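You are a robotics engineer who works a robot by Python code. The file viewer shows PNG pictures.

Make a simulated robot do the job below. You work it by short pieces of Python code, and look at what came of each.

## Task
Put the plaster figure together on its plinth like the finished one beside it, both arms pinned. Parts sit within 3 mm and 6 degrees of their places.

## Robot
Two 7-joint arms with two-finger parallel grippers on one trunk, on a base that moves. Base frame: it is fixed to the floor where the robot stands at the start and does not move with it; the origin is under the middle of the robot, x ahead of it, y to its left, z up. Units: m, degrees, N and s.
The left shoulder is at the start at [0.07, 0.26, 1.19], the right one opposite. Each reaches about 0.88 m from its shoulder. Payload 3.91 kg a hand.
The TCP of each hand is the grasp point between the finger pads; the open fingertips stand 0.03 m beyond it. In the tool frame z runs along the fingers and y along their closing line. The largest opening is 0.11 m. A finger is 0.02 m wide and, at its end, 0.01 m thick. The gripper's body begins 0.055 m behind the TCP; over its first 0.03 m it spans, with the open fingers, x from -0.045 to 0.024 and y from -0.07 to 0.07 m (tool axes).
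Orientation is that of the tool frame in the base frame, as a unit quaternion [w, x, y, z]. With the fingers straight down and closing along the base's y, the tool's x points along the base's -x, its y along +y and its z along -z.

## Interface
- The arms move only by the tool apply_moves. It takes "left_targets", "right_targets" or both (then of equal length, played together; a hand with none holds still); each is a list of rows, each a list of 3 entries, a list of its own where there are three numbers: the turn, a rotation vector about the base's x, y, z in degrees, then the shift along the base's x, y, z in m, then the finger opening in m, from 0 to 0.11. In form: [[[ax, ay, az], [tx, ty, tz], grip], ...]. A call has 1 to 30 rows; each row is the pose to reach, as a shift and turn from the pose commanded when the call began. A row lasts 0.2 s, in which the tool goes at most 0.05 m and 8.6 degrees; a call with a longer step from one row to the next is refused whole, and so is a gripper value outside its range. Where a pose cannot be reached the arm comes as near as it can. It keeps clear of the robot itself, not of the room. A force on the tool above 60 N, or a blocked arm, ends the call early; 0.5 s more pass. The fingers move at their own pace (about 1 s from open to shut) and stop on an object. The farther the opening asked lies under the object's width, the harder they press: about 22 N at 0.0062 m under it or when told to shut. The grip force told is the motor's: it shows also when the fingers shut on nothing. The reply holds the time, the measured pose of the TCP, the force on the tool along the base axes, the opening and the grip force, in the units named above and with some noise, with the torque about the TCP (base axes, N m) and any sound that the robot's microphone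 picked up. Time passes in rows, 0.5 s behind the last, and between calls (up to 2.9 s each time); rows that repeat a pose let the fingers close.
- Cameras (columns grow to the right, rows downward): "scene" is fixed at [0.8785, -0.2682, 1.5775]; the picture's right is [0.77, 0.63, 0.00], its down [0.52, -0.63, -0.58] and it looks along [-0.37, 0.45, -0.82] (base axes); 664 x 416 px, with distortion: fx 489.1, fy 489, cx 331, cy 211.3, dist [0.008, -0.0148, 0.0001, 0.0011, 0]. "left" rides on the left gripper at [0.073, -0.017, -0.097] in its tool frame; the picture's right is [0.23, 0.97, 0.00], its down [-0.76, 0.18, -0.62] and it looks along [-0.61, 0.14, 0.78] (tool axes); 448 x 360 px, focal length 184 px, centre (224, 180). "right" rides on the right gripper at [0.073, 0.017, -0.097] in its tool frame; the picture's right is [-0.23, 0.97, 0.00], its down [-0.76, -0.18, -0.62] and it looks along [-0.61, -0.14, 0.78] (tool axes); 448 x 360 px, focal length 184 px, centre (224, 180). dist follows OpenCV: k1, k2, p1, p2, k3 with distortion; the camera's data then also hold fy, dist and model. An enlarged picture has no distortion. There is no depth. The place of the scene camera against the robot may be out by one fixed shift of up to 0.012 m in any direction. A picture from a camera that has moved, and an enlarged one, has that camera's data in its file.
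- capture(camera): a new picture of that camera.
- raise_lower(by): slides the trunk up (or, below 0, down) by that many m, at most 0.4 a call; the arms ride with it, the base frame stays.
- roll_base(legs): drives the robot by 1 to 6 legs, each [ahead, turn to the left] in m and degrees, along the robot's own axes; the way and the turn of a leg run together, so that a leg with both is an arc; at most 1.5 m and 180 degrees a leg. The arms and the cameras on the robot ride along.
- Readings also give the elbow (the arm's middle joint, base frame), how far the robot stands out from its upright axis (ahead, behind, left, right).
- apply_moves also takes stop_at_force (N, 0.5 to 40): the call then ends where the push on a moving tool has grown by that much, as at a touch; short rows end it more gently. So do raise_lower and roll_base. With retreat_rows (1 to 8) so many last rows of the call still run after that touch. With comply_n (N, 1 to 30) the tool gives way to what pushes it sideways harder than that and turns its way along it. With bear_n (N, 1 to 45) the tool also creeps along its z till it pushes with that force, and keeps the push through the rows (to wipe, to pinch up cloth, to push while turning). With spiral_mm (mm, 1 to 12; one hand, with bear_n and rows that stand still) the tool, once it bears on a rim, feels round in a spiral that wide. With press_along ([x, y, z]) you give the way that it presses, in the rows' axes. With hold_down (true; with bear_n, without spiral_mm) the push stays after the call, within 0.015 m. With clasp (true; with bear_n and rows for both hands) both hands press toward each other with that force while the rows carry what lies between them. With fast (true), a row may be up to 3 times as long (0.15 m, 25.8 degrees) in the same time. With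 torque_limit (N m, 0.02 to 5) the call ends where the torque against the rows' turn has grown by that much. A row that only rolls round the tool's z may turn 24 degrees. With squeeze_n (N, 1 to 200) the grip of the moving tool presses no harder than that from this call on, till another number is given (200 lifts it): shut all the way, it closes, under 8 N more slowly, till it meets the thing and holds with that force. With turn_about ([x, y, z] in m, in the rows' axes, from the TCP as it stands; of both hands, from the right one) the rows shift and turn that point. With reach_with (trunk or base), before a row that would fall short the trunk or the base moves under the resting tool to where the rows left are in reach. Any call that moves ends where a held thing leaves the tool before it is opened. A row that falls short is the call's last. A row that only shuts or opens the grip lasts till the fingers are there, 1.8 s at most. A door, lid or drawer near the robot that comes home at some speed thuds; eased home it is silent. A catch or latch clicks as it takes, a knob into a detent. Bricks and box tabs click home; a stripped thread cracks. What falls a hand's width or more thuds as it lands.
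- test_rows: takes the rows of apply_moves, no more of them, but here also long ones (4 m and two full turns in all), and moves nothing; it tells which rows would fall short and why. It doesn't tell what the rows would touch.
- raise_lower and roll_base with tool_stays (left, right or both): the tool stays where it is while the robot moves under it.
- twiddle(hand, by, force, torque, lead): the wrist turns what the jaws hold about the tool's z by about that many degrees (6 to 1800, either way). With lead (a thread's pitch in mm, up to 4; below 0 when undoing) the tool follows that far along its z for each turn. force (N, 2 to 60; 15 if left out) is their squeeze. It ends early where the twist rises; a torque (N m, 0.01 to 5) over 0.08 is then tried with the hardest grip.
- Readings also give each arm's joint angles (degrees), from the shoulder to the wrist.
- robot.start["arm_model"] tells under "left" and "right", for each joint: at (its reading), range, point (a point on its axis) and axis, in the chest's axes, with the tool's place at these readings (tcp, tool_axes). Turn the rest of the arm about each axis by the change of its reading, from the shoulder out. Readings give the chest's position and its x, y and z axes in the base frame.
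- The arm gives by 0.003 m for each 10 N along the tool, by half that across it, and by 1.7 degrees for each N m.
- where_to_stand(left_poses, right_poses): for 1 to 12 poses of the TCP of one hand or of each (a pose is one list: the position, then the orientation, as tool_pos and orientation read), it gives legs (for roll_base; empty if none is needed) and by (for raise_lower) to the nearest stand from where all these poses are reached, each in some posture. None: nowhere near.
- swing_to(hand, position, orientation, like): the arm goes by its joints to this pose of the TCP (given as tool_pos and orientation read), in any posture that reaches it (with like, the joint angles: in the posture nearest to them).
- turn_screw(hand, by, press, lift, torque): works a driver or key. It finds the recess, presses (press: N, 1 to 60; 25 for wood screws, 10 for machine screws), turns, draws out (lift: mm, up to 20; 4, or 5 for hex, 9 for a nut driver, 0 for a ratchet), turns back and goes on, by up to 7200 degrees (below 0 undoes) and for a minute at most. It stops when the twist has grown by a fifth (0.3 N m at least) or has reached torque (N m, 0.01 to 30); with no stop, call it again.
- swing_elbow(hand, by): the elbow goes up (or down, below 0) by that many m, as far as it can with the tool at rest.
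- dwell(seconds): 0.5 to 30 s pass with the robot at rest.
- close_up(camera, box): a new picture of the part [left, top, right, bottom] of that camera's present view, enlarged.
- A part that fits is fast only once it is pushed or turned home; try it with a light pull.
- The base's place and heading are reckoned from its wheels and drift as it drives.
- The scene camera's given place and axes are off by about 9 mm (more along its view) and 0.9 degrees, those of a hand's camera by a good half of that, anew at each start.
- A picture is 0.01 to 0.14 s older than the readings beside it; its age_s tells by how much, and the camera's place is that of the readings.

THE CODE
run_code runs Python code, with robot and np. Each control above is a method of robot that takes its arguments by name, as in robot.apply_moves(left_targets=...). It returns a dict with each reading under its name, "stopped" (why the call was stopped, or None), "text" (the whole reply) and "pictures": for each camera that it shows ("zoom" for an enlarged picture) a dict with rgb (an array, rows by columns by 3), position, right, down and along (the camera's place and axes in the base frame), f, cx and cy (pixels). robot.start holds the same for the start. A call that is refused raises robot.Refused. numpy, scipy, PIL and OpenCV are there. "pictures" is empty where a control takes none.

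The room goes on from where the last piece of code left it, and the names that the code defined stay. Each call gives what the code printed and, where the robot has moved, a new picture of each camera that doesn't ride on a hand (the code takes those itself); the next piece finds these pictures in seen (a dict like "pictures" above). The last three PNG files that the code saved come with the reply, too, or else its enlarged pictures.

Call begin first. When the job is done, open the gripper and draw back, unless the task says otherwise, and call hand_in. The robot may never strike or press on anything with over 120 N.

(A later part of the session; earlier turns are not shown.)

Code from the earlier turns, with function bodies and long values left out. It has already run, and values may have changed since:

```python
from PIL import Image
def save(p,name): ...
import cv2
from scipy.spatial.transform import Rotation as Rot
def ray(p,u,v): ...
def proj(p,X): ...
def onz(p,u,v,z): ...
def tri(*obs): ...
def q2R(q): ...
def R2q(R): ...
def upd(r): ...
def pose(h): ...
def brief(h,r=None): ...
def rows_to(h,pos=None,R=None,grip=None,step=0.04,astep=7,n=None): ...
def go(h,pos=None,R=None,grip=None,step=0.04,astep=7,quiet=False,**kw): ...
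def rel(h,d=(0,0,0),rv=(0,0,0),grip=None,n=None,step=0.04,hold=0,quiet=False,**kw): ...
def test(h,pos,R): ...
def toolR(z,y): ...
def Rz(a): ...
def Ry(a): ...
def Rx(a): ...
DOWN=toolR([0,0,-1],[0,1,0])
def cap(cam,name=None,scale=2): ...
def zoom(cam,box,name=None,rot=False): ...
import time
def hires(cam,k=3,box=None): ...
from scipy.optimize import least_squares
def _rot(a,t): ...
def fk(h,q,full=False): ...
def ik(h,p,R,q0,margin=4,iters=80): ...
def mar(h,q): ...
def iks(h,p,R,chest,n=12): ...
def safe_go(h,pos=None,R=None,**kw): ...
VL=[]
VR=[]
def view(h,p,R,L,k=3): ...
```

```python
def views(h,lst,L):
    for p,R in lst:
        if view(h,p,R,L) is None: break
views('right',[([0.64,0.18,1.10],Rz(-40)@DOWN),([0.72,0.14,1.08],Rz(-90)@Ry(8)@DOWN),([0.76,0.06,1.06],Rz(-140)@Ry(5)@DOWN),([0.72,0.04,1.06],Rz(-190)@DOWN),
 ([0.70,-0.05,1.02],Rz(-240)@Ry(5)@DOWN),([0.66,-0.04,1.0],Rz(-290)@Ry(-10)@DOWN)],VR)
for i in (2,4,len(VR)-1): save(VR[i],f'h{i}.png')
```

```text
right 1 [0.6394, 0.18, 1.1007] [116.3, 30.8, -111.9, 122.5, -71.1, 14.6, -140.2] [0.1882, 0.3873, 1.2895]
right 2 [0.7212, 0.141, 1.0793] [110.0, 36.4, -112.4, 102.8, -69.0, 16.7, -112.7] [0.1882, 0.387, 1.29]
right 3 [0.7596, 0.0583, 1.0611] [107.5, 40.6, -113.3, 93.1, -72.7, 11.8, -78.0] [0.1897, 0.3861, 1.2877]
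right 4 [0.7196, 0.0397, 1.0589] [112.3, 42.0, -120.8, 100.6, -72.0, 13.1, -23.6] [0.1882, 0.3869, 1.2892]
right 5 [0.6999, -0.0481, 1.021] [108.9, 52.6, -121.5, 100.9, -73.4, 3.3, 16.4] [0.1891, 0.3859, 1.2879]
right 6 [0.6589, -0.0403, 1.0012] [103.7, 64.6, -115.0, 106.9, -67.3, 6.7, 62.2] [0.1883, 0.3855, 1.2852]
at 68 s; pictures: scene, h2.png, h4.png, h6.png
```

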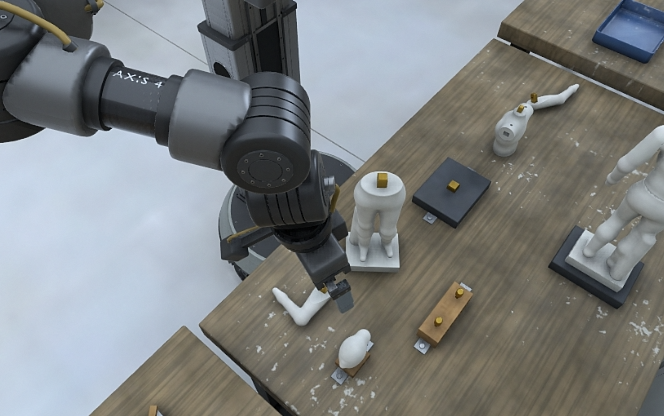

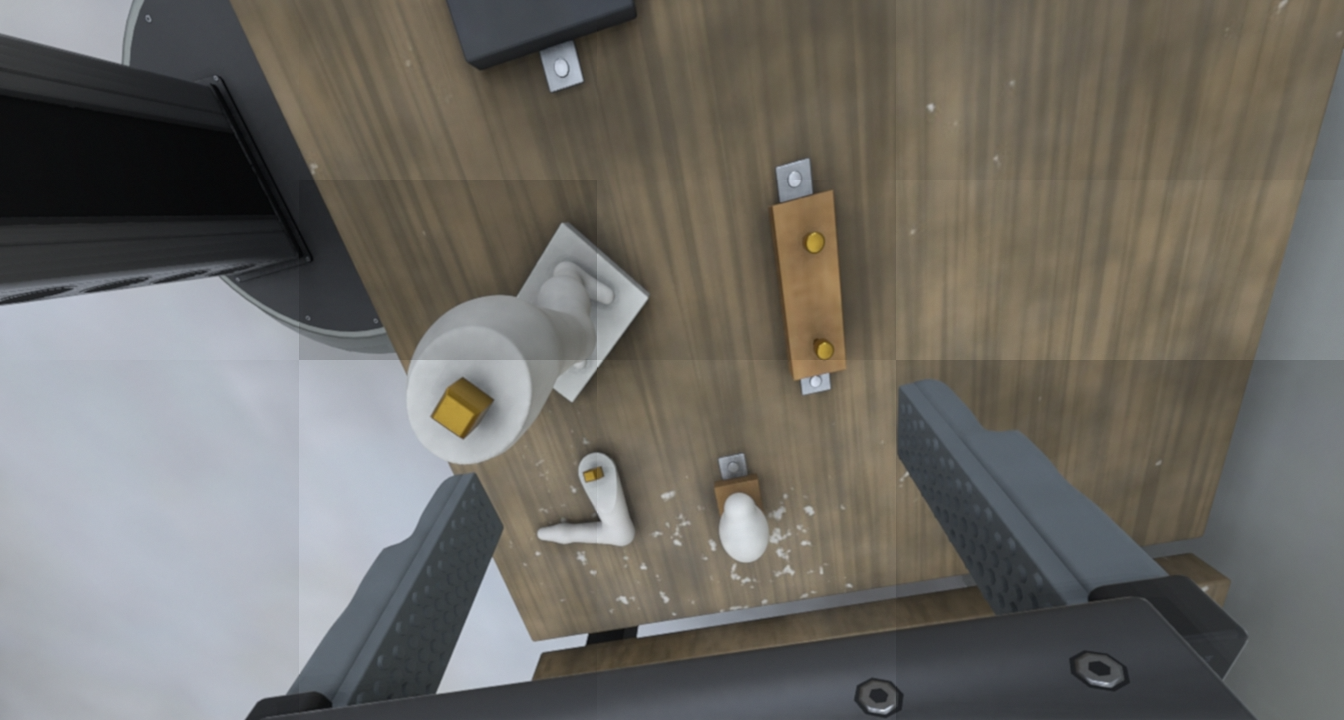

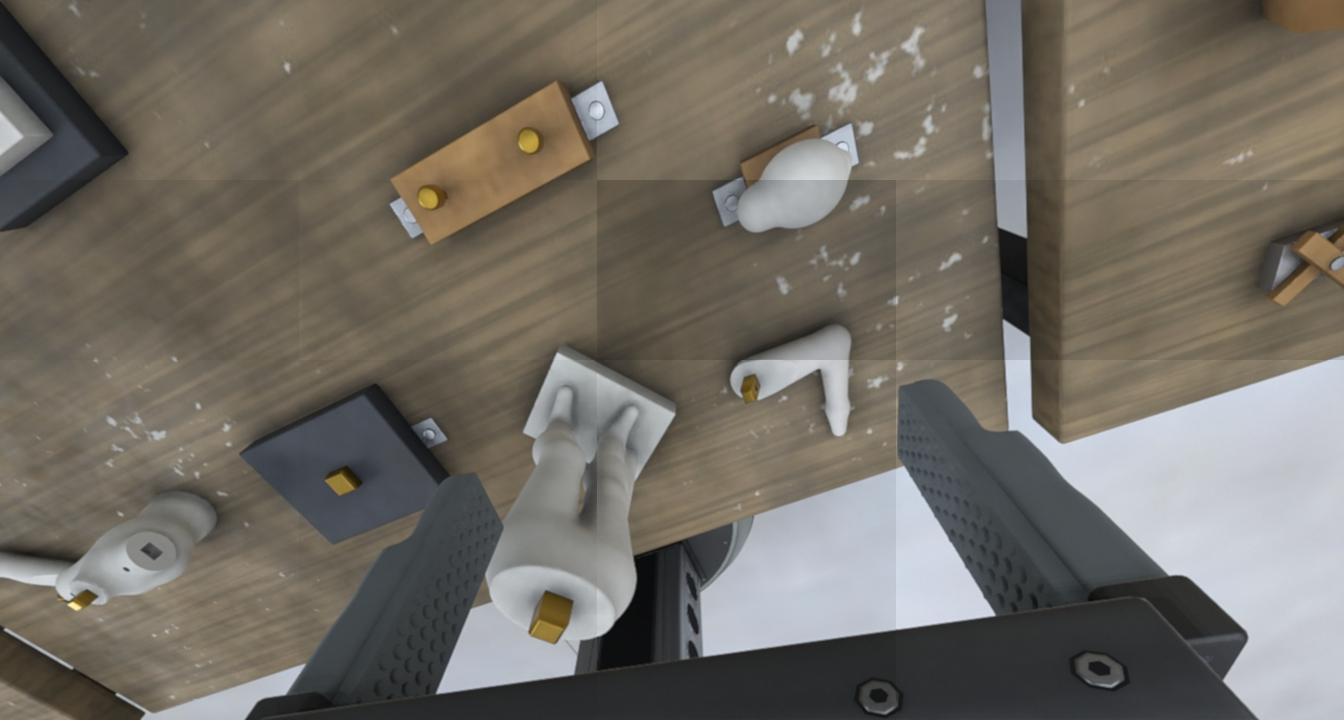

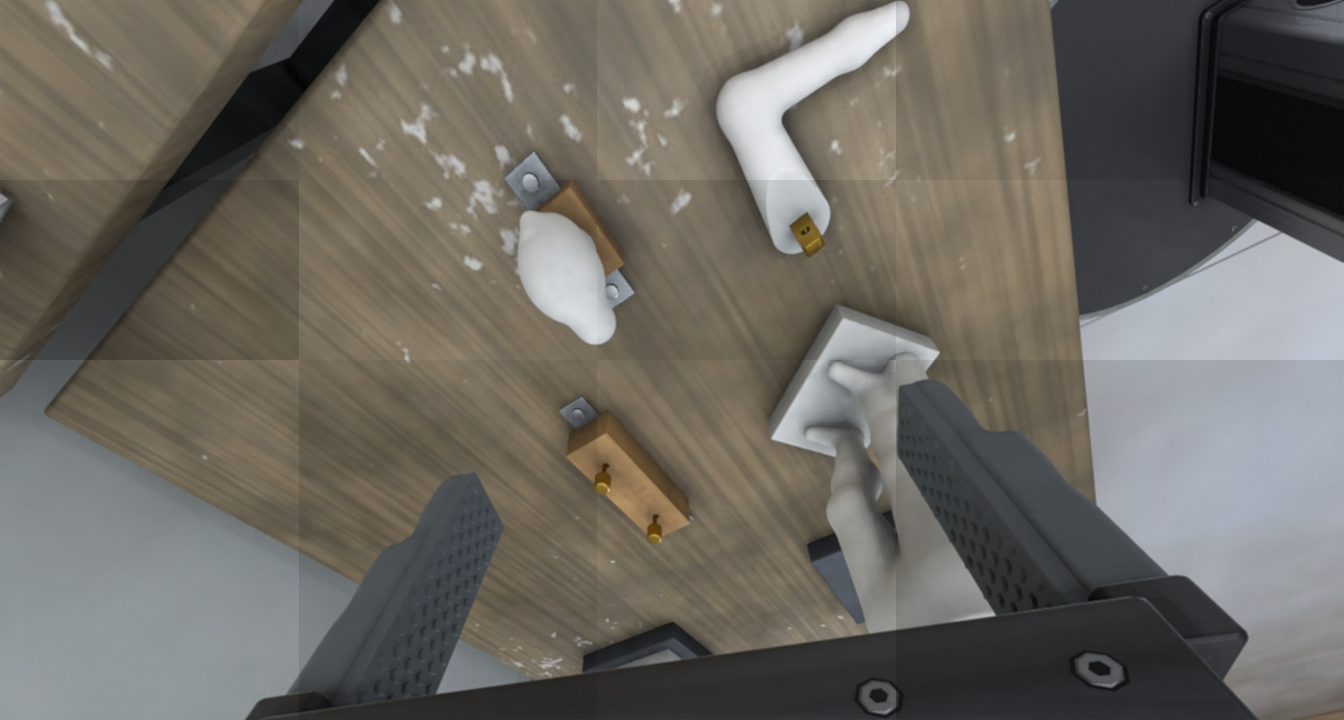

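```python
SV=hires('scene',2)
CAL={'left':np.zeros(6),'right':np.zeros(6),'scene':np.zeros(6)}
TZ=0.735
def camRt(P,cal=None):
    c=(cal or CAL)[P['cam']]
    Rc=np.stack([P['right'],P['down'],P['along']],1)
    u,_,vt=np.linalg.svd(Rc); Rc=u@vt
    if 'fix' in P and cal is None:
        Rc2=Rc@Rot.from_rotvec(c[3:]).as_matrix(); t2=np.array(P['position'])+Rc@c[:3]
        return Rot.from_rotvec(P['fix'][3:]).as_matrix()@Rc2, t2+P['fix'][:3]
    return Rc@Rot.from_rotvec(c[3:]).as_matrix(), np.array(P['position'])+Rc@c[:3]
# pixel convention: index coordinates u -> continuous u+0.5
def prj(P,X,cal=None):
    R,t=camRt(P,cal); d=(np.asarray(X,float)-t)@R
    return np.stack([P['cx']-0.5+P['f']*d[...,0]/d[...,2],P['cy']-0.5+P['f']*d[...,1]/d[...,2]],-1)
def rays(P,uv,cal=None):
    R,t=camRt(P,cal); uv=np.asarray(uv,float)
    d=np.stack([(uv[...,0]+0.5-P['cx'])/P['f'],(uv[...,1]+0.5-P['cy'])/P['f'],np.ones(uv.shape[:-1])],-1)@R.T
    return t,d/np.linalg.norm(d,axis=-1,keepdims=True)
def onZ(P,uv,z,cal=None):
    t,d=rays(P,uv,cal); return t+d*((z-t[2])/d[...,2])[...,None]
def trian(*obs):
    A=np.zeros((3,3));b=np.zeros(3);rs=[]
    for P,u,v in obs:
        o,d=rays(P,[u,v]); M=np.eye(3)-np.outer(d,d); A+=M;b+=M@o; rs.append((o,M))
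    X=np.linalg.solve(A,b)
    return X,np.array([np.linalg.norm(M@(X-o)) for o,M in rs])*1000
def ortho(P,z,x0=0.48,x1=1.12,y0=-0.15,y1=0.93,res=0.0007):
    xs=np.arange(x0,x1,res); ys=np.arange(y0,y1,res)
    X,Y=np.meshgrid(xs,ys,indexing='ij'); W=np.stack([X,Y,np.full_like(X,z)],-1)
    R,t=camRt(P); dep=(W-t)@R[:,2]
    uv=prj(P,W).astype(np.float32); uv[dep<0.02]=-100
    im=cv2.remap(P['rgb'],uv[...,0],uv[...,1],cv2.INTER_LINEAR)
    H,Wd=P['rgb'].shape[:2]
    ok=(uv[...,0]>2)&(uv[...,0]<Wd-3)&(uv[...,1]>2)&(uv[...,1]<H-3)&(np.linalg.norm(W-t,axis=-1)<(0.62 if P['cam']!='scene' else 2))
    return im,ok,W
def prep(P):
    im,ok,W=ortho(P,TZ)
    f=im.astype(np.float32); g=f.mean(2)
    wood=((f[...,0]-f[...,2])/(g+1)>0.12)&((f[...,0]-f[...,2])/(g+1)<0.58)&ok
    lg=np.log(g+5); hp=cv2.GaussianBlur(lg,(0,0),1.2)-cv2.GaussianBlur(lg,(0,0),6)
    frac=cv2.blur(wood.astype(np.float32),(49,49))
    okk=cv2.erode(ok.astype(np.uint8),np.ones((49,49)))>0
    return hp,(frac>0.85)&okk,W
def matches(Vs,srch=20):
    pr=[prep(P) for P in Vs]; M=[]
    for i in range(len(Vs)):
        hp,m,W=pr[i]
        pts=cv2.goodFeaturesToTrack(hp,150,0.01,25,mask=m.astype(np.uint8),blockSize=9)
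        if pts is None: continue
        for (c,r) in pts[:,0].astype(int):
            h=20
            if r-h-srch<0 or c-h-srch<0 or r+h+srch>=hp.shape[0] or c+h+srch>=hp.shape[1]: continue
            T=hp[r-h:r+h+1,c-h:c+h+1]
            for j in range(len(Vs)):
                if j==i or not pr[j][1][r,c]: continue
                res=cv2.matchTemplate(pr[j][0][r-h-srch:r+h+srch+1,c-h-srch:c+h+srch+1],T,cv2.TM_CCOEFF_NORMED)
                _,mx,_,(a,b)=cv2.minMaxLoc(res)
                if mx<0.8 or min(a,b)<1 or max(a,b)>2*srch-1: continue
                cxx=res[b,a-1]-2*res[b,a]+res[b,a+1]; cyy=res[b-1,a]-2*res[b,a]+res[b+1,a]
                if max(cxx,cyy)>-0.03: continue
                da=0.5*(res[b,a-1]-res[b,a+1])/cxx; db=0.5*(res[b-1,a]-res[b+1,a])/cyy
                X1=W[r,c]; X2=X1+np.array([b+db-srch,a+da-srch,0])*0.0007
                M.append((i,j,*prj(Vs[i],X1),*prj(Vs[j],X2)))
    return np.array(M)
Vs=VL+VR+[SV]
t0=time.time(); M=matches(Vs,28); print(M.shape,time.time()-t0)
cnt=np.zeros((len(Vs),)*2,int)
for m in M: cnt[int(m[0]),int(m[1])]+=1
print(cnt)
```

```text
(3427, 6) 29.671140670776367
[[ 0 61 63 30 42 45 30 48  1  0  0  0  0  0  0 29]
 [59  0 64 30 35 40 24 43  0  0  0  0  0  0  0 25]
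 [61 58  0 33 53 50 37 46  0  1  0  0  0  0  0 33]
 [34 28 36  0 25 32 26 31  1  1  3  1  2  2  1 24]
 [40 35 52 22  0 34 32 25  1  1  1  0  0  0  0 21]
 [45 40 51 29 36  0 35 33  4  8  4  0  0  0  0 22]
 [37 22 40 22 37 34  0 20  2  5  1  1  1  0  0 14]
 [45 43 45 26 24 35 21  0  0  0  0  0  0  0  0 29]
 [ 1  0  0  1  1  1  1  0  0 13  9  9  8  9  6  6]
 [ 0  0  1  1  2  7  5  0 17  0 18 18 14 17 11 13]
 [ 0  0  0  2  2  4  1  0 16 19  0 22 16 23 14 16]
 [ 0  0  0  1  0  0  0  0 20 17 25  0 26 30 16 10]
 [ 0  0  0  2  1  0  0  0 19 14 19 27  0 27 17 10]
 [ 0  0  0  0  0  0  0  0 18 14 16 21 19  0 21 12]
 [ 0  0  0  2  0  0  0  0  7 10  7 10 12 17  0  4]
 [29 28 32 19 20 25 14 28  8 12 13 12 11 13  5  0]]
at 68 s; pictures: 413_zoom.png, 414_zoom.png, 415_zoom.png
```

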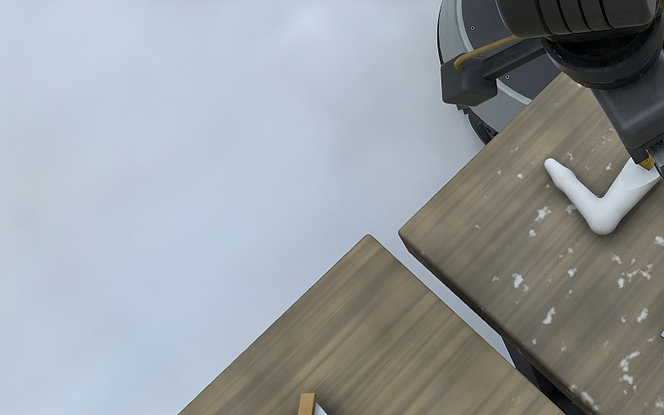

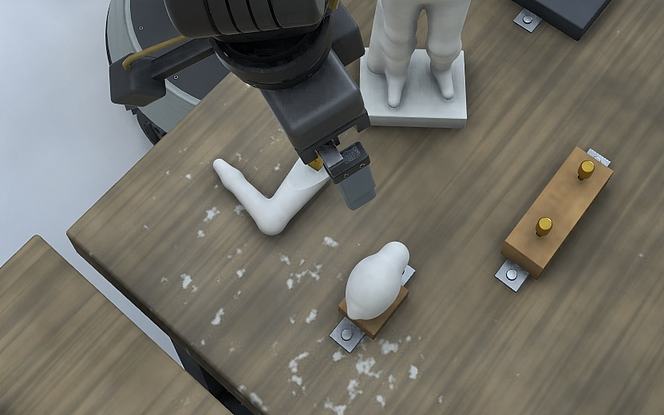

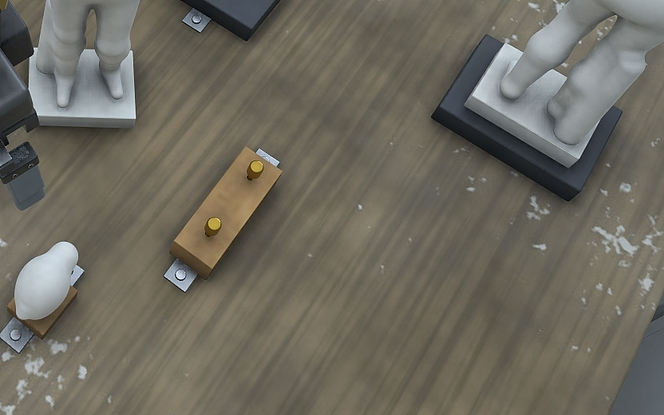

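```python
def resid(x,Vs,M,perview=False):
    cal={'left':x[0:6],'right':x[6:12],'scene':x[12:18]}; z=x[18]
    A=np.zeros((len(M),3));B=A.copy()
    for k,P in enumerate(Vs):
        a=M[:,0]==k; b=M[:,1]==k
        if a.any(): A[a]=onZ(P,M[a,2:4],z,cal)
        if b.any(): B[b]=onZ(P,M[b,4:6],z,cal)
    return ((A-B)[:,:2]*1000)
def solve(Vs,M,x0):
    f=lambda x: np.r_[resid(x,Vs,M).ravel(),x[:18]*20]
    s=least_squares(f,x0,loss='soft_l1',f_scale=0.5,x_scale=0.01)
    return s.x
x0=np.r_[np.zeros(18),0.735]
print('before',np.median(np.linalg.norm(resid(x0,Vs,M),axis=1)))
x=solve(Vs,M,x0); e=resid(x,Vs,M)
print('after',np.median(np.linalg.norm(e,axis=1)))
for k,n in enumerate(['left','right','scene']): print(n,x[6*k:6*k+3]*1000,np.degrees(x[6*k+3:6*k+6]))
print(x[18])
for k in range(len(Vs)):
    a=(M[:,0]==k); print(k,np.median(e[a],0).round(2),np.median(np.linalg.norm(e[a],axis=1)).round(2))
```

```text
before 9.35834227141066
after 1.4744864659994381
left [-2.2302 -5.7032 -0.5311] [-0.4238 -0.5343 -0.0405]
right [-0.9123 -0.5964 -1.8257] [-0.1971 -0.5023 -0.3766]
scene [-8.3331 -1.539   4.3001] [-0.5969 -0.1514 -0.4856]
0.7229294287629551
0 [-0.64  0.25] 1.37
1 [1.66 0.6 ] 1.91
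2 [-0.61 -0.45] 1.3
3 [0.81 1.06] 1.62
4 [ 1.46 -1.38] 2.06
5 [-0.1   0.39] 1.08
6 [-0.15 -0.24] 1.07
7 [ 0.05 -1.61] 1.7
8 [-0.03  0.5 ] 1.0
9 [-0.83 -0.29] 1.03
10 [ 1.19 -0.66] 1.52
11 [-0.   0.4] 0.66
12 [ 0.07 -0.04] 0.88
13 [-0.34  0.35] 0.59
14 [ 0.24 -1.77] 1.86
15 [ 0.07 -0.12] 1.02
at 68 s; pictures: none, as the robot has not moved
```

```python
def onZ2(P,uv,z,c,fs,dv,tilt=(0,0),k1=0):
    Rc=np.stack([P['right'],P['down'],P['along']],1)
    R=Rot.from_rotvec(dv[3:]).as_matrix()@Rc@Rot.from_rotvec(c[3:]).as_matrix(); t=P['position']+Rc@c[:3]+dv[:3]
    f=P['f']*(1+fs)
    x=(uv[:,0]+0.5-P['cx'])/f; y=(uv[:,1]+0.5-P['cy'])/f; s=1+k1*(x*x+y*y)
    d=np.stack([x*s,y*s,np.ones(len(uv))],-1)@R.T
    n=np.array([-tilt[0],-tilt[1],1]); p0=np.array([0.7,0.4,z])
    return t+d*(((p0-t)@n)/(d@n))[:,None]
CI={'left':0,'right':1,'scene':2}
IDX=[(np.where(M[:,0]==k)[0],np.where(M[:,1]==k)[0]) for k in range(len(Vs))]
def res2(x):
    A=np.zeros((len(M),3));B=A.copy()
    for k,P in enumerate(Vs):
        i=CI[P['cam']]; a,b=IDX[k]; args=(x[18],x[6*i:6*i+6],x[19+i],x[27+6*k:33+6*k],x[22:24],x[24+i])
        A[a]=onZ2(P,M[a,2:4],*args); B[b]=onZ2(P,M[b,4:6],*args)
    return (A-B)[:,:2]*1000
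def run(sf,stilt,sk,sp,sr):
    sig=np.r_[[0.01]*3,[0.015]*3,[0.01]*3,[0.015]*3,[0.02]*3,[0.03]*3,1,[sf]*3,[stilt]*2,[sk]*3,([sp]*3+[sr]*3)*len(Vs)]
    x0=np.zeros(len(sig)); x0[:19]=x; m0=np.zeros(len(sig)); m0[18]=0.73
    free=np.where(sig>0)[0]
    def full(y): z=x0.copy(); z[free]=y; return z
    def f(y):
        z=full(y); e=res2(z); n=np.linalg.norm(e,axis=1,keepdims=True)
        return np.r_[(e/np.sqrt(np.sqrt(1+(n/0.6)**2))/0.6).ravel(),(z-m0)[free]/sig[free]]
    s=least_squares(f,x0[free],x_scale=0.01,max_nfev=15); z=full(s.x)
    print('med',np.median(np.linalg.norm(res2(z),axis=1)).round(3),'z',z[18].round(4),'f',z[19:22],'tilt',z[22:24],'k1',z[24:27])
    for k,n in enumerate(['left','right','scene']): print('  ',n,z[6*k:6*k+3]*1000,np.degrees(z[6*k+3:6*k+6]))
    return z
za=run(0.03,0.01,0.03,0,0)
zb=run(0.03,0.01,0.03,0.001,0.003)
for k in range(len(Vs)): print(k,(zb[27+6*k:30+6*k]*1000).round(2),np.degrees(zb[30+6*k:33+6*k]).round(2),Vs[k].get('chest'))
```

```text
med 1.503 z 0.7228 f [ 0.0043 -0.0054  0.0085] tilt [0.0023 0.0007] k1 [-0.0025  0.0057  0.0144]
   left [-2.9124 -6.0124 -2.8398] [-0.4732 -0.4522 -0.0102]
   right [-1.4463 -1.2972  2.0788] [-0.234  -0.449  -0.3413]
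   scene [-8.27   -0.1133 -0.6413] [-0.5119 -0.1426 -0.4985]
med 0.086 z 0.7217 f [ 0.0003 -0.0006 -0.0034] tilt [-0.0006  0.0004] k1 [-0.0004  0.0001 -0.0004]
   left [-1.5797 -5.0579  1.5045] [-0.2259 -0.5753 -0.1224]
   right [-1.8515  0.0854 -1.1052] [-0.063  -0.3371 -0.53  ]
   scene [-6.2926 -2.6279  7.4756] [-0.711  -0.2471 -0.5267]
0 [ 0.85 -0.38 -0.61] [-0.03 -0.05 -0.04] [0.1893 0.3858 1.2897]
1 [-1.07 -0.83  0.38] [-0.02  0.05 -0.06] [0.189  0.3877 1.2917]
2 [ 0.68 -0.08 -0.36] [0.03 0.04 0.04] [0.1897 0.386  1.2863]
3 [ 0.15 -0.88 -0.83] [-0.01  0.05 -0.03] [0.1886 0.3858 1.289 ]
4 [-0.53  0.66 -0.46] [0.11 0.04 0.05] [0.1888 0.3866 1.2887]
5 [ 0.1  -0.17  0.1 ] [-0.03 -0.06  0.03] [0.1893 0.3858 1.2886]
6 [-0.31  0.24  0.58] [ 0.05  0.   -0.02] [0.1901 0.3867 1.2884]
7 [-0.15  0.49  0.9 ] [ 0.06 -0.01  0.06] [0.189  0.3851 1.2899]
8 [ 0.6  -0.21 -0.46] [-0.03  0.01 -0.02] [0.1881 0.3857 1.2877]
9 [ 0.67 -0.26 -0.57] [ 0.01 -0.02  0.06] [0.1882 0.3873 1.2895]
10 [-1.14  0.76  0.63] [ 0.01 -0.01  0.1 ] [0.1882 0.387  1.29  ]
11 [0.38 0.3  0.1 ] [-0.09 -0.04 -0.01] [0.1897 0.3861 1.2877]
12 [ 0.27 -0.14  0.54] [-0.01 -0.04 -0.04] [0.1882 0.3869 1.2892]
13 [ 0.16 -0.45 -0.48] [-0.01 -0.09 -0.02] [0.1891 0.3859 1.2879]
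14 [-0.64  0.93  0.55] [ 0.06 -0.04 -0.06] [0.1883 0.3855 1.2852]
15 [-0.02  0.   -0.01] [-0.   -0.01  0.01] None
at 68 s; pictures: none, as the robot has not moved
```

```python
def run2():
    sig=np.r_[[0.01]*3,[0.015]*3,[0.01]*3,[0.015]*3,[0.02]*3,[0.03]*3,1,[0]*8,([0.0007]*3+[0.001]*3)*(len(Vs)-1),[0]*6]
    x0=zb.copy(); x0[19:27]=0; x0[-6:]=0; m0=np.zeros(len(sig)); m0[18]=0.72
    free=np.where(sig>0)[0]
    def full(y): z=x0.copy(); z[free]=y; return z
    def f(y):
        z=full(y); e=res2(z); n=np.linalg.norm(e,axis=1,keepdims=True)
        return np.r_[(e/np.sqrt(np.sqrt(1+(n/0.2)**2))/0.4).ravel(),(z-m0)[free]/sig[free]]
    s=least_squares(f,x0[free],x_scale=0.01,max_nfev=25); z=full(s.x)
    cov=np.linalg.inv(s.jac.T@s.jac); print('sd',np.sqrt(np.diag(cov))[:19]*1000)
    print('med',np.median(np.linalg.norm(res2(z),axis=1)).round(3),'z',z[18].round(4))
    for k,n in enumerate(['left','right','scene']): print('  ',n,z[6*k:6*k+3]*1000,np.degrees(z[6*k+3:6*k+6]))
    return z
zc=run2()
CAL={'left':zc[0:6],'right':zc[6:12],'scene':zc[12:18]}; TZ=float(zc[18])
for k,P in enumerate(Vs): P['fix']=zc[27+6*k:33+6*k]
# map
acc=[];
for P in Vs:
    im,ok,W=ortho(P,TZ); f=im.astype(np.float32); g=f.mean(2)
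    lg=np.log(g+5); hp=cv2.GaussianBlur(lg,(0,0),1.2)-cv2.GaussianBlur(lg,(0,0),6)
    wood=((f[...,0]-f[...,2])/(g+1)>0.12)&((f[...,0]-f[...,2])/(g+1)<0.58)&ok
    m=(cv2.blur(wood.astype(np.float32),(31,31))>0.7)&(cv2.erode(ok.astype(np.uint8),np.ones((21,21)))>0)
    acc.append(np.where(m,hp,np.nan))
import warnings; warnings.simplefilter('ignore')
acc=np.array(acc); MAPN=np.isfinite(acc).sum(0); MAP=np.nan_to_num(np.nanmedian(acc,0)).astype(np.float32); MAPW=W
Image.fromarray(np.clip(128+MAP*600,0,255).astype(np.uint8)).save('map.png')
```

```text
sd [0.4072 1.1229 1.4948 0.3741 0.6166 0.7812 0.3387 1.1497 1.48   0.4762 0.7133 0.7919 0.5921 1.1021 1.6636 0.2078 0.5337 0.7068 1.8247]
med 0.082 z 0.7218
   left [-1.3814 -5.1752  1.5214] [-0.26   -0.5946 -0.0866]
   right [-1.585   0.2477 -1.763 ] [-0.0731 -0.3782 -0.5037]
   scene [-7.2762 -2.767   4.1812] [-0.7113 -0.1901 -0.4972]
at 68 s; pictures: map.png
```

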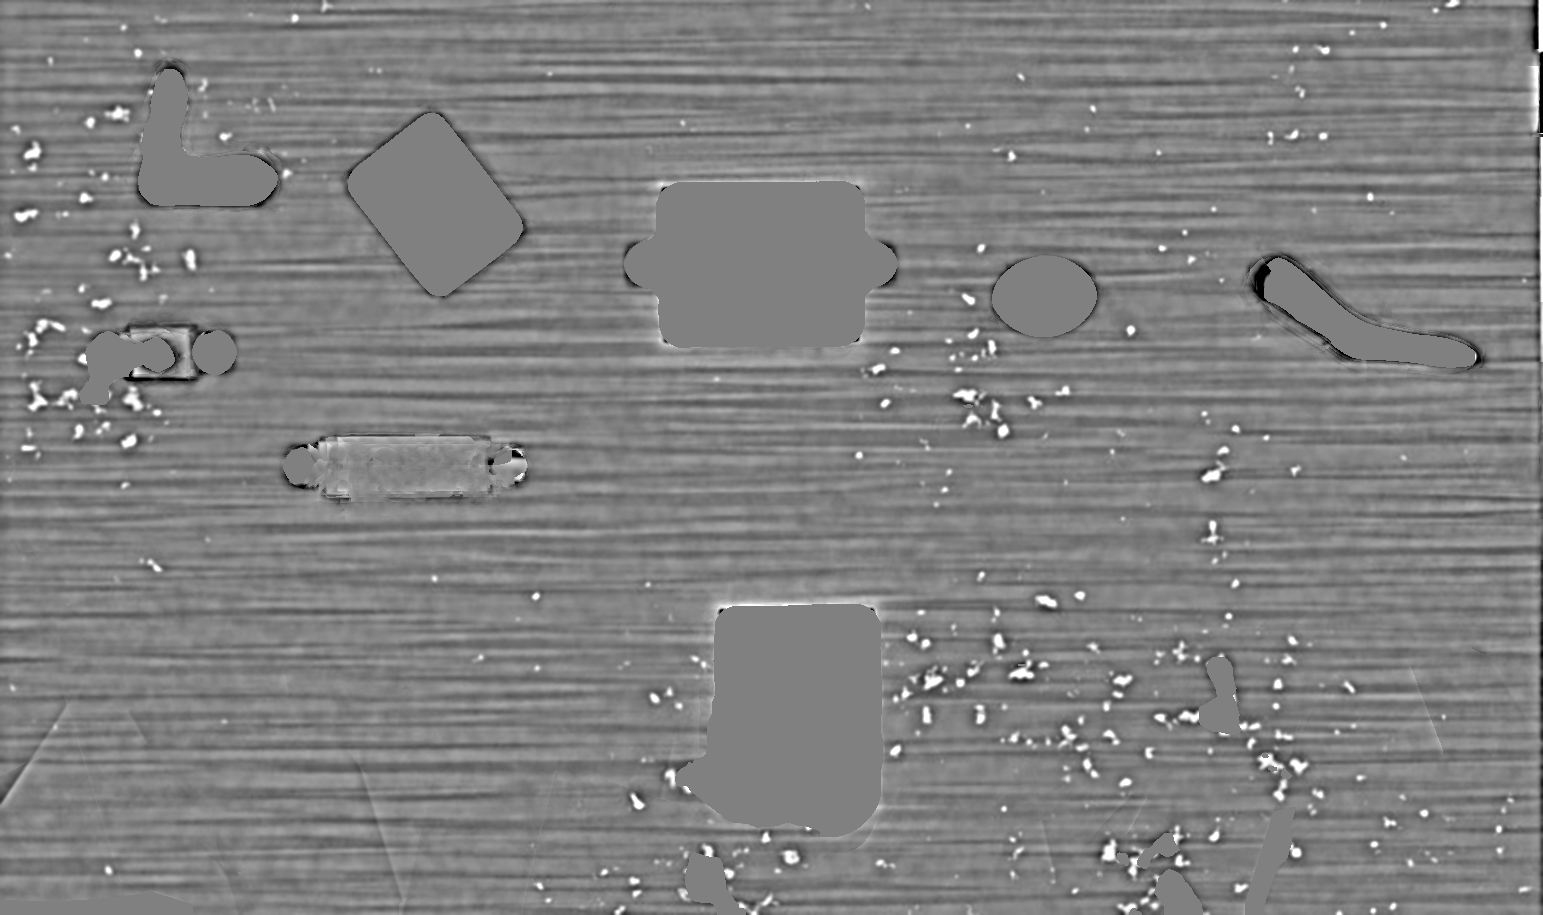

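```python
from PIL import ImageDraw
MPTS=cv2.goodFeaturesToTrack(MAP,700,0.004,18,mask=(cv2.erode((MAPN>=2).astype(np.uint8),np.ones((35,35)))),blockSize=9)[:,0].astype(int)
def localize(P,srch=12,verbose=True,sp=0.001,sr=0.002):
    P['fix']=np.zeros(6)
    for it in range(2):
        hp,m,W=prep(P); X=[];U=[]
        for c,r in MPTS:
            h=18
            if r-h-srch<0 or c-h-srch<0 or r+h+srch>=hp.shape[0] or c+h+srch>=hp.shape[1] or not m[r,c]: continue
            res=cv2.matchTemplate(hp[r-h-srch:r+h+srch+1,c-h-srch:c+h+srch+1],MAP[r-h:r+h+1,c-h:c+h+1],cv2.TM_CCOEFF_NORMED)
            _,mx,_,(a,b)=cv2.minMaxLoc(res)
            if mx<0.8 or min(a,b)<1 or max(a,b)>2*srch-1: continue
            cxx=res[b,a-1]-2*res[b,a]+res[b,a+1]; cyy=res[b-1,a]-2*res[b,a]+res[b+1,a]
            if max(cxx,cyy)>-0.02: continue
            da=0.5*(res[b,a-1]-res[b,a+1])/cxx; db=0.5*(res[b-1,a]-res[b+1,a])/cyy
            X.append(W[r,c]); U.append(prj(P,W[r,c]+np.array([b+db-srch,a+da-srch,0])*0.0007))
        if len(X)<4:
            if verbose: print('localize: few points',len(X))
            return P
        X=np.array(X);U=np.array(U)
        def f(y):
            P['fix']=y; return np.r_[((prj(P,X)-U)/0.3).ravel(),y[:3]/sp,y[3:]/sr]
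        s=least_squares(f,P['fix'].copy(),loss='soft_l1',x_scale=0.001); P['fix']=s.x
        if np.abs(s.x[:3]).max()<0.002 and it==0: break
    P['loc']=(X,U)
    if verbose: print('localize n',len(X),'px',np.median(np.linalg.norm(prj(P,X)-U,axis=1)).round(2),'fix',(s.x[:3]*1000).round(2),np.degrees(s.x[3:]).round(2))
    return P
def plane_img(P,O,a,b,half,res):
    n=int(round(half/res)); g=np.arange(-n,n+1)*res
    U,V=np.meshgrid(g,g); W=np.array(O,float)+U[...,None]*np.array(a,float)+V[...,None]*np.array(b,float)
    uv=prj(P,W).astype(np.float32)
    return cv2.remap(P['rgb'],uv[...,0],uv[...,1],cv2.INTER_CUBIC)
def crop(P,X,half=40,scale=5,lines=(),pts=(),label=True,uv=None):
    c=np.round(prj(P,X) if uv is None else uv).astype(int); x0,y0=c-half
    Mx=np.array([[scale,0,-(x0-0.5)*scale-0.5],[0,scale,-(y0-0.5)*scale-0.5]],float)
    im=cv2.warpAffine(P['rgb'],Mx,(int(2*half*scale),int(2*half*scale)),flags=cv2.INTER_CUBIC).copy()
    T=lambda Q:(prj(P,Q)@Mx[:,:2].T+Mx[:,2])
    for L in lines:
        cv2.polylines(im,[np.round(T(np.array(L))*16).astype(np.int32)],False,(255,0,0),1,cv2.LINE_AA,4)
    for Q in pts:
        q=np.round(T(np.array(Q))*16).astype(int); cv2.circle(im,tuple(q.tolist()),32,(0,255,0),1,cv2.LINE_AA,4)
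    if label:
        st=10 if scale>=4 else (20 if scale>=2 else 50)
        for u in range((x0//st+1)*st,x0+2*half,st):
            xx=int(u*scale+Mx[0,2]); cv2.line(im,(xx,0),(xx,6),(0,255,255),1); cv2.putText(im,str(u),(xx-12,17),0,0.35,(0,255,255),1)
        for v in range((y0//st+1)*st,y0+2*half,st):
            yy=int(v*scale+Mx[1,2]); cv2.line(im,(0,yy),(6,yy),(0,255,255),1); cv2.putText(im,str(v),(8,yy+4),0,0.35,(0,255,255),1)
    return im
def sheet(ims,name,cols=3):
    h=max(i.shape[0] for i in ims); w=max(i.shape[1] for i in ims); rows=(len(ims)+cols-1)//cols
    S_=np.zeros((rows*h,cols*w,3),np.uint8)
    for k,i in enumerate(ims): S_[(k//cols)*h:(k//cols)*h+i.shape[0],(k%cols)*w:(k%cols)*w+i.shape[1]]=i
    Image.fromarray(S_).save(name)
def boxl(c,R,s):
    c=np.array(c,float); s=np.array(s)/2
    V=lambda a,b,d: c+R@(s*[a,b,d])
    sq=[(1,1),(1,-1),(-1,-1),(-1,1),(1,1)]
    return [[V(a,b,1) for a,b in sq],[V(a,b,-1) for a,b in sq]]+[[V(a,b,1),V(a,b,-1)] for a,b in sq[:4]]
def circ(c,r,n=(0,0,1)):
    n=np.array(n,float); n/=np.linalg.norm(n); a=np.cross(n,[0.3,0.5,0.81]); a/=np.linalg.norm(a); b=np.cross(n,a)
    return [np.array(c)+r*(np.cos(t)*a+np.sin(t)*b) for t in np.linspace(0,2*np.pi,33)]
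# plinth corners
print(trian((VL[5],648,299),(VL[6],682,290)),trian((VL[5],478,425),(VL[6],379,325)),trian((VL[5],734,443),(VL[6],702,482)),trian((VL[5],578,535),(VL[6],471,496)))
X,_=trian((VL[5],605,441),(VL[6],555,427),(VL[3],859,498));print(X,_)
sheet([crop(P,X,40,5) for P in (VL[3],VL[5],VL[6],VL[0],VR[4],SV)],'a.png')
```

```text
(array([0.6074, 0.4539, 0.7507]), array([0.2557, 0.2557])) (array([0.6126, 0.3109, 0.7417]), array([0.086, 0.086])) (array([0.7158, 0.4524, 0.7492]), array([0.0142, 0.0142])) (array([0.7188, 0.3139, 0.7461]), array([0.9049, 0.9049]))
[0.6652 0.3829 0.7564] [1.5295 0.9463 1.313 ]
at 68 s; pictures: a.png
```

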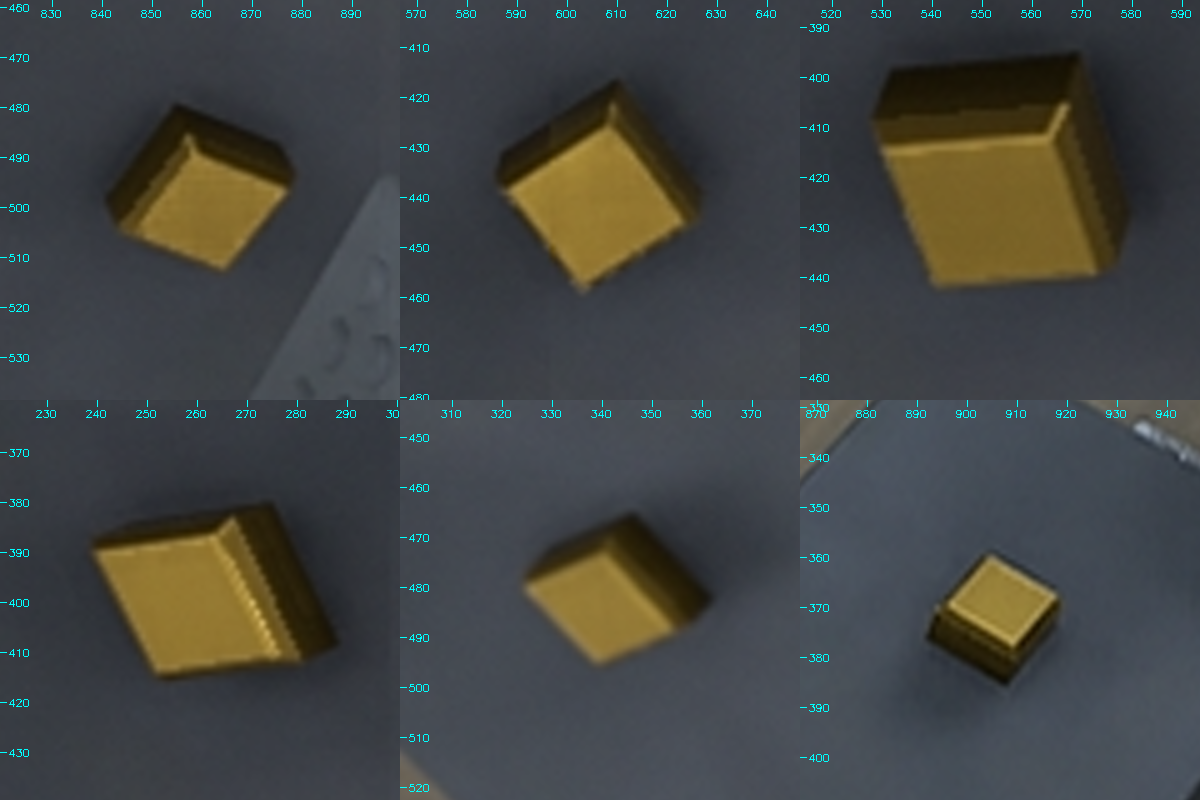

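```python
from scipy.spatial import ConvexHull
def brass_pts(P,X,half=40,thr=None):
    c=np.round(prj(P,X)).astype(int); H,W=P['rgb'].shape[:2]
    if not(half//2<c[0]<W-half//2 and half//2<c[1]<H-half//2): return None
    k=4; x0,y0=c-half
    Mx=np.array([[k,0,-(x0-0.5)*k-0.5],[0,k,-(y0-0.5)*k-0.5]],float)
    im=cv2.warpAffine(P['rgb'],Mx,(2*half*k,2*half*k),flags=cv2.INTER_CUBIC).astype(np.float32)
    s=(im[...,0]-im[...,2])/(im[...,0]+im[...,2]+10)
    m=(s>(thr or 0.25)).astype(np.uint8); m=cv2.morphologyEx(m,cv2.MORPH_OPEN,np.ones((5,5)))
    n,lab,st,cen=cv2.connectedComponentsWithStats(m)
    cand=[i for i in range(1,n) if st[i,4]>400]
    if not cand: return None
    i=min(cand,key=lambda i:np.linalg.norm(cen[i]-half*k))
    cs,_=cv2.findContours((lab==i).astype(np.uint8),cv2.RETR_EXTERNAL,cv2.CHAIN_APPROX_NONE)
    q=max(cs,key=len)[:,0].astype(float); q=q[::max(1,len(q)//80)]
    return (q-Mx[:,2])/k
def hulld(V2,Q):
    eq=ConvexHull(V2).equations
    return (Q@eq[:,:2].T+eq[:,2]).max(1)
def pegV(c,R,wx,wy,h,ch=0.0015,cz=0.003):
    # c: centre of the foot
    V=[]
    for a,b in [(1,1),(1,-1),(-1,-1),(-1,1)]:
        V+= [[a*wx/2,b*wy/2,0],[a*wx/2,b*wy/2,h-cz],[a*(wx/2-ch),b*(wy/2-ch),h]]
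    return np.array(c)+np.array(V)@R.T
def pegL(V):
    V=V.reshape(4,3,3); return [V[[0,1,2,3,0],k] for k in range(3)]+[V[i] for i in range(4)]
def fitpeg(Ps,c,yaw,w,h,half=40,name='a.png',tilt=False,thr=None,scale=5,R0=np.eye(3),fixed={}):
    obs=[(P,brass_pts(P,np.array(c)+R0@[0,0,h/2],half,thr)) for P in Ps]; obs=[o for o in obs if o[1] is not None]
    x0=np.r_[c,np.radians(yaw),w[0],w[1],h,0.0015,0.003,0,0]; sig=np.r_[[0.02]*3,1,[0.01]*3,0.001,0.001,[0.2 if tilt else 1e-5]*2]
    for k,v in fixed.items(): x0[k]=v; sig[k]=1e-6
    RR=lambda x:R0@Rot.from_rotvec([x[9],x[10],0]).as_matrix()@Rz(np.degrees(x[3]))
    mk=lambda x:pegV(x[:3],RR(x),*x[4:9])
    f=lambda x:np.concatenate([hulld(prj(P,mk(x)),Q) for P,Q in obs]+[(x-x0)/sig])
    s=least_squares(f,x0,loss='soft_l1',f_scale=0.7,x_scale=np.r_[[0.001]*3,0.05,[0.001]*5,0.05,0.05]); x=s.x
    print('foot',x[:3],'yaw',np.degrees(x[3]).round(2),'w,h,ch',(x[4:9]*1000).round(2),'axis',RR(x)[:,2],'rms',[round(float(np.sqrt(np.mean(hulld(prj(P,mk(x)),Q)**2))),2) for P,Q in obs])
    if name: sheet([crop(P,x[:3]+RR(x)@[0,0,h/2],half,scale,lines=pegL(mk(x))) for P,Q in obs[:6]],name)
    return x,RR(x)
pp,_=fitpeg([VL[3],VL[5],VL[6],VL[0],VR[4],VR[3],VR[1],SV],[0.665,0.383,0.745],0,(0.02,0.02),0.012,thr=0.1)
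X,e=trian((VR[2],456,413),(VR[4],546,628)); print(X,e)
lp,_=fitpeg([VR[0],VR[1],VR[2],VR[4],SV],X-[0,0,0.024],-52,(0.018,0.018),0.024,half=60,scale=3.3,name='b.png',tilt=True)
```

```text
foot [0.6646 0.3822 0.7471] yaw 0.35 w,h,ch [19.09 19.49 13.    1.74  2.93] axis [-0. -0.  1.] rms [0.22, 0.23, 0.28, 0.35, 0.33, 0.23, 0.25]
[0.6249 0.154  0.9702] [0.0925 0.0925]
foot [0.6239 0.1535 0.953 ] yaw -51.96 w,h,ch [14.07 14.08 19.38  1.14  1.91] axis [0.0076 0.0107 0.9999] rms [2.17, 0.65, 1.21, 1.08, 0.53]
at 68 s; pictures: a.png, b.png
```

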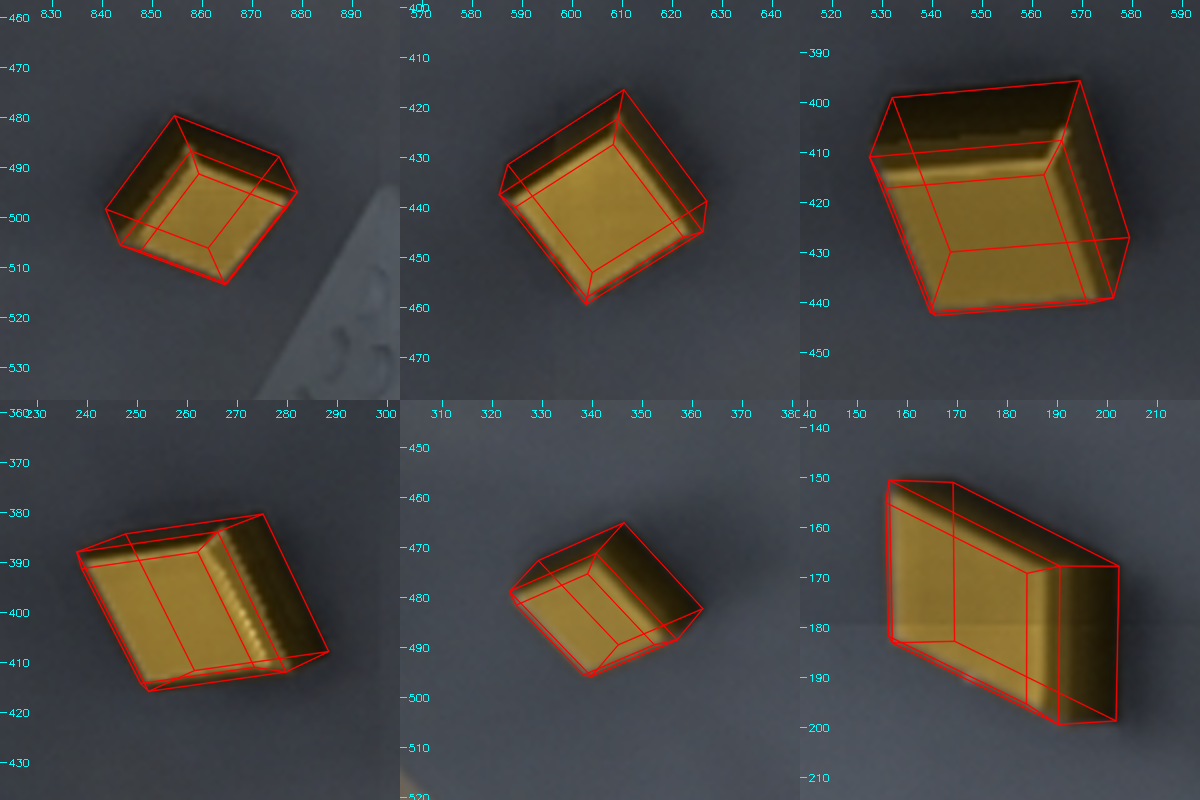

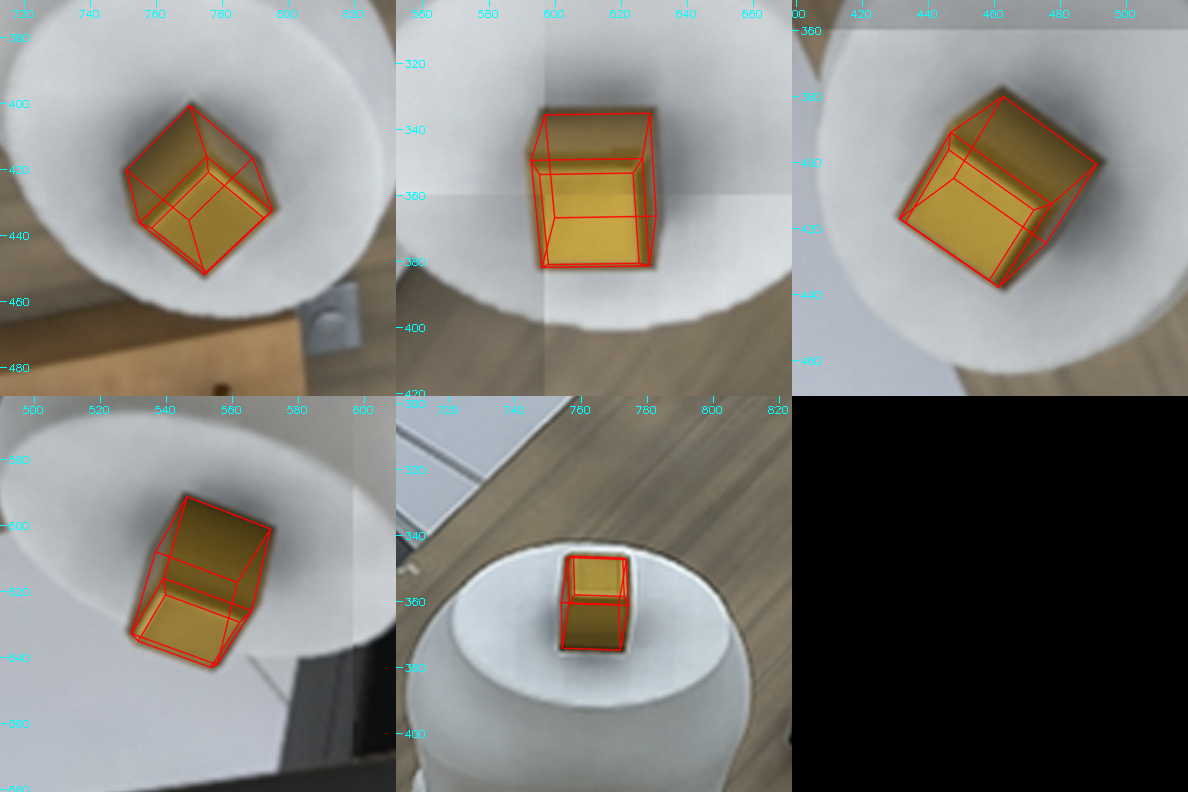

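```python
from scipy.ndimage import map_coordinates, gaussian_filter1d
def hull_edges(P,V,cond,rng=6,step=3):
    V2=prj(P,V); R_,t_=camRt(P)
    if ((V-t_)@R_[:,2]).min()<0.02: return np.zeros((0,2))
    hv=V2[ConvexHull(V2).vertices]; H,W=P['rgb'].shape[:2]; out=[]; cen=hv.mean(0)
    if 'f32' not in P: P['f32']=P['rgb'].astype(np.float32)
    s=np.arange(-rng-3,rng+3.01,0.25)
    for a,b in zip(hv,np.roll(hv,-1,0)):
        L=np.linalg.norm(b-a)
        if L<8 or L>3000: continue
        d=(b-a)/L; n=np.array([d[1],-d[0]]); n*=np.sign(n@(a-cen))
        for t in np.arange(3,L-3,step):
            q=a+d*t
            if not(rng+4<q[0]<W-rng-4 and rng+4<q[1]<H-rng-4): continue
            Q=(q+s[:,None]*n).astype(np.float32)
            pr=np.mean([cv2.remap(P['f32'],(Q[:,0]+o*d[0])[None].astype(np.float32),(Q[:,1]+o*d[1])[None].astype(np.float32),cv2.INTER_LINEAR)[0] for o in (-1,0,1)],0)
            g=np.linalg.norm(gaussian_filter1d(pr,3,axis=0,order=1),axis=1); g[:12]=0; g[-12:]=0
            i=int(np.argmax(g))
            if g[i]<1.5 or i<=12 or i>=len(s)-13: continue
            if cond(pr[i-12],pr[i+12]): out.append(q+s[i]*n)
    return np.array(out).reshape(-1,2)
sat=lambda c:(c[0]-c[2])/(c.mean()+1)
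iswood=lambda c:0.1<sat(c)<0.6
white_on_wood=lambda i,o: abs(sat(i))<0.1 and i.mean()>o.mean()+15 and iswood(o)
dark_on_wood=lambda i,o: sat(i)<0.05 and i.mean()<90 and iswood(o)
white_on_dark=lambda i,o: abs(sat(i))<0.1 and i.mean()>o.mean()+25 and sat(o)<0.05 and o.mean()<100
def boxV(c,R,s): return np.array([np.array(c)+R@(np.array([a*s[0]/2,b*s[1]/2,d*s[2]])) for a,b in [(1,1),(1,-1),(-1,-1),(-1,1)] for d in (0,1)])
def boxL(V): V=V.reshape(4,2,3); return [V[[0,1,2,3,0],k] for k in range(2)]+[V[i] for i in range(4)]
def fitbox(Ps,c,yaw,s,cond,name='a.png',half=130,scale=1.5,fixed={},tilt=False,rngs=(8,4,3),show=None):
    x0=np.r_[c,np.radians(yaw),s,0,0]; sig=np.r_[[0.02]*3,1,[0.01]*3,[0.1 if tilt else 1e-6]*2]; x=x0.copy()
    for k in fixed: sig[k]=1e-6
    RR=lambda x:Rot.from_rotvec([x[7],x[8],0]).as_matrix()@Rz(np.degrees(x[3]))
    mk=lambda x:boxV(x[:3],RR(x),x[4:7])
    for rng in rngs:
        obs=[(P,hull_edges(P,mk(x),cond,rng)) for P in Ps]; obs=[o for o in obs if len(o[1])>5]
        f=lambda x:np.concatenate([hulld(prj(P,mk(x)),Q) for P,Q in obs]+[(x-x0)/sig])
        x=least_squares(f,x,loss='soft_l1',f_scale=0.5,x_scale=np.r_[[0.001]*3,0.02,[0.001]*3,0.02,0.02]).x
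    print('foot',x[:3],'yaw',np.degrees(x[3]).round(2),'size',(x[4:7]*1000).round(2),'tilt',np.degrees(x[7:]).round(2),'n,med',[(len(Q),round(float(np.median(np.abs(hulld(prj(P,mk(x)),Q)))),2)) for P,Q in obs])
    if name: sheet([crop(P,x[:3],half,scale,lines=boxL(mk(x))) for P,Q in obs[:6]],name)
    return x
C=np.array([onZ(VR[2],uv,0.742) for uv in [(566,223),(650,296),(572,401)]]); print(C,np.linalg.norm(np.diff(C,axis=0),axis=1),(C[0]+C[2])/2)
c=(C[0]+C[2])/2; c[2]=TZ
lb=fitbox([VR[2],VR[4],VR[6],VR[1],VR[3],SV,VR[0],VR[5],VL[6],VL[3]],c,-52,(0.076,0.106,0.02),white_on_wood,fixed=[2])
pl=fitbox([VL[3],VL[5],VL[6],VL[0],VR[4],VR[3],VR[1],SV],[0.6646,0.3822,TZ],0,(0.106,0.136,0.025),dark_on_wood,name='b.png',half=160,scale=1.2,fixed=[2])
```

```text
[[0.6434 0.2156 0.742 ]
 [0.6899 0.1562 0.742 ]
 [0.607  0.0929 0.742 ]] [0.0754 0.1043] [0.6252 0.1542 0.742 ]
foot [0.6235 0.1545 0.7218] yaw -52.07 size [ 77.07 103.3   20.81] tilt [0. 0.] n,med [(80, 0.49), (100, 0.23), (112, 0.03), (93, 0.49), (93, 0.23), (62, 0.25), (94, 0.24), (95, 0.26), (163, 0.52), (57, 0.75)]
foot [0.6647 0.382  0.7218] yaw 0.24 size [108.55 138.4   24.35] tilt [-0.  0.] n,med [(150, 0.26), (190, 0.25), (227, 0.27), (188, 0.51), (150, 0.26), (267, 0.02), (100, 0.75), (124, 0.25)]
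at 68 s; pictures: a.png, b.png
```

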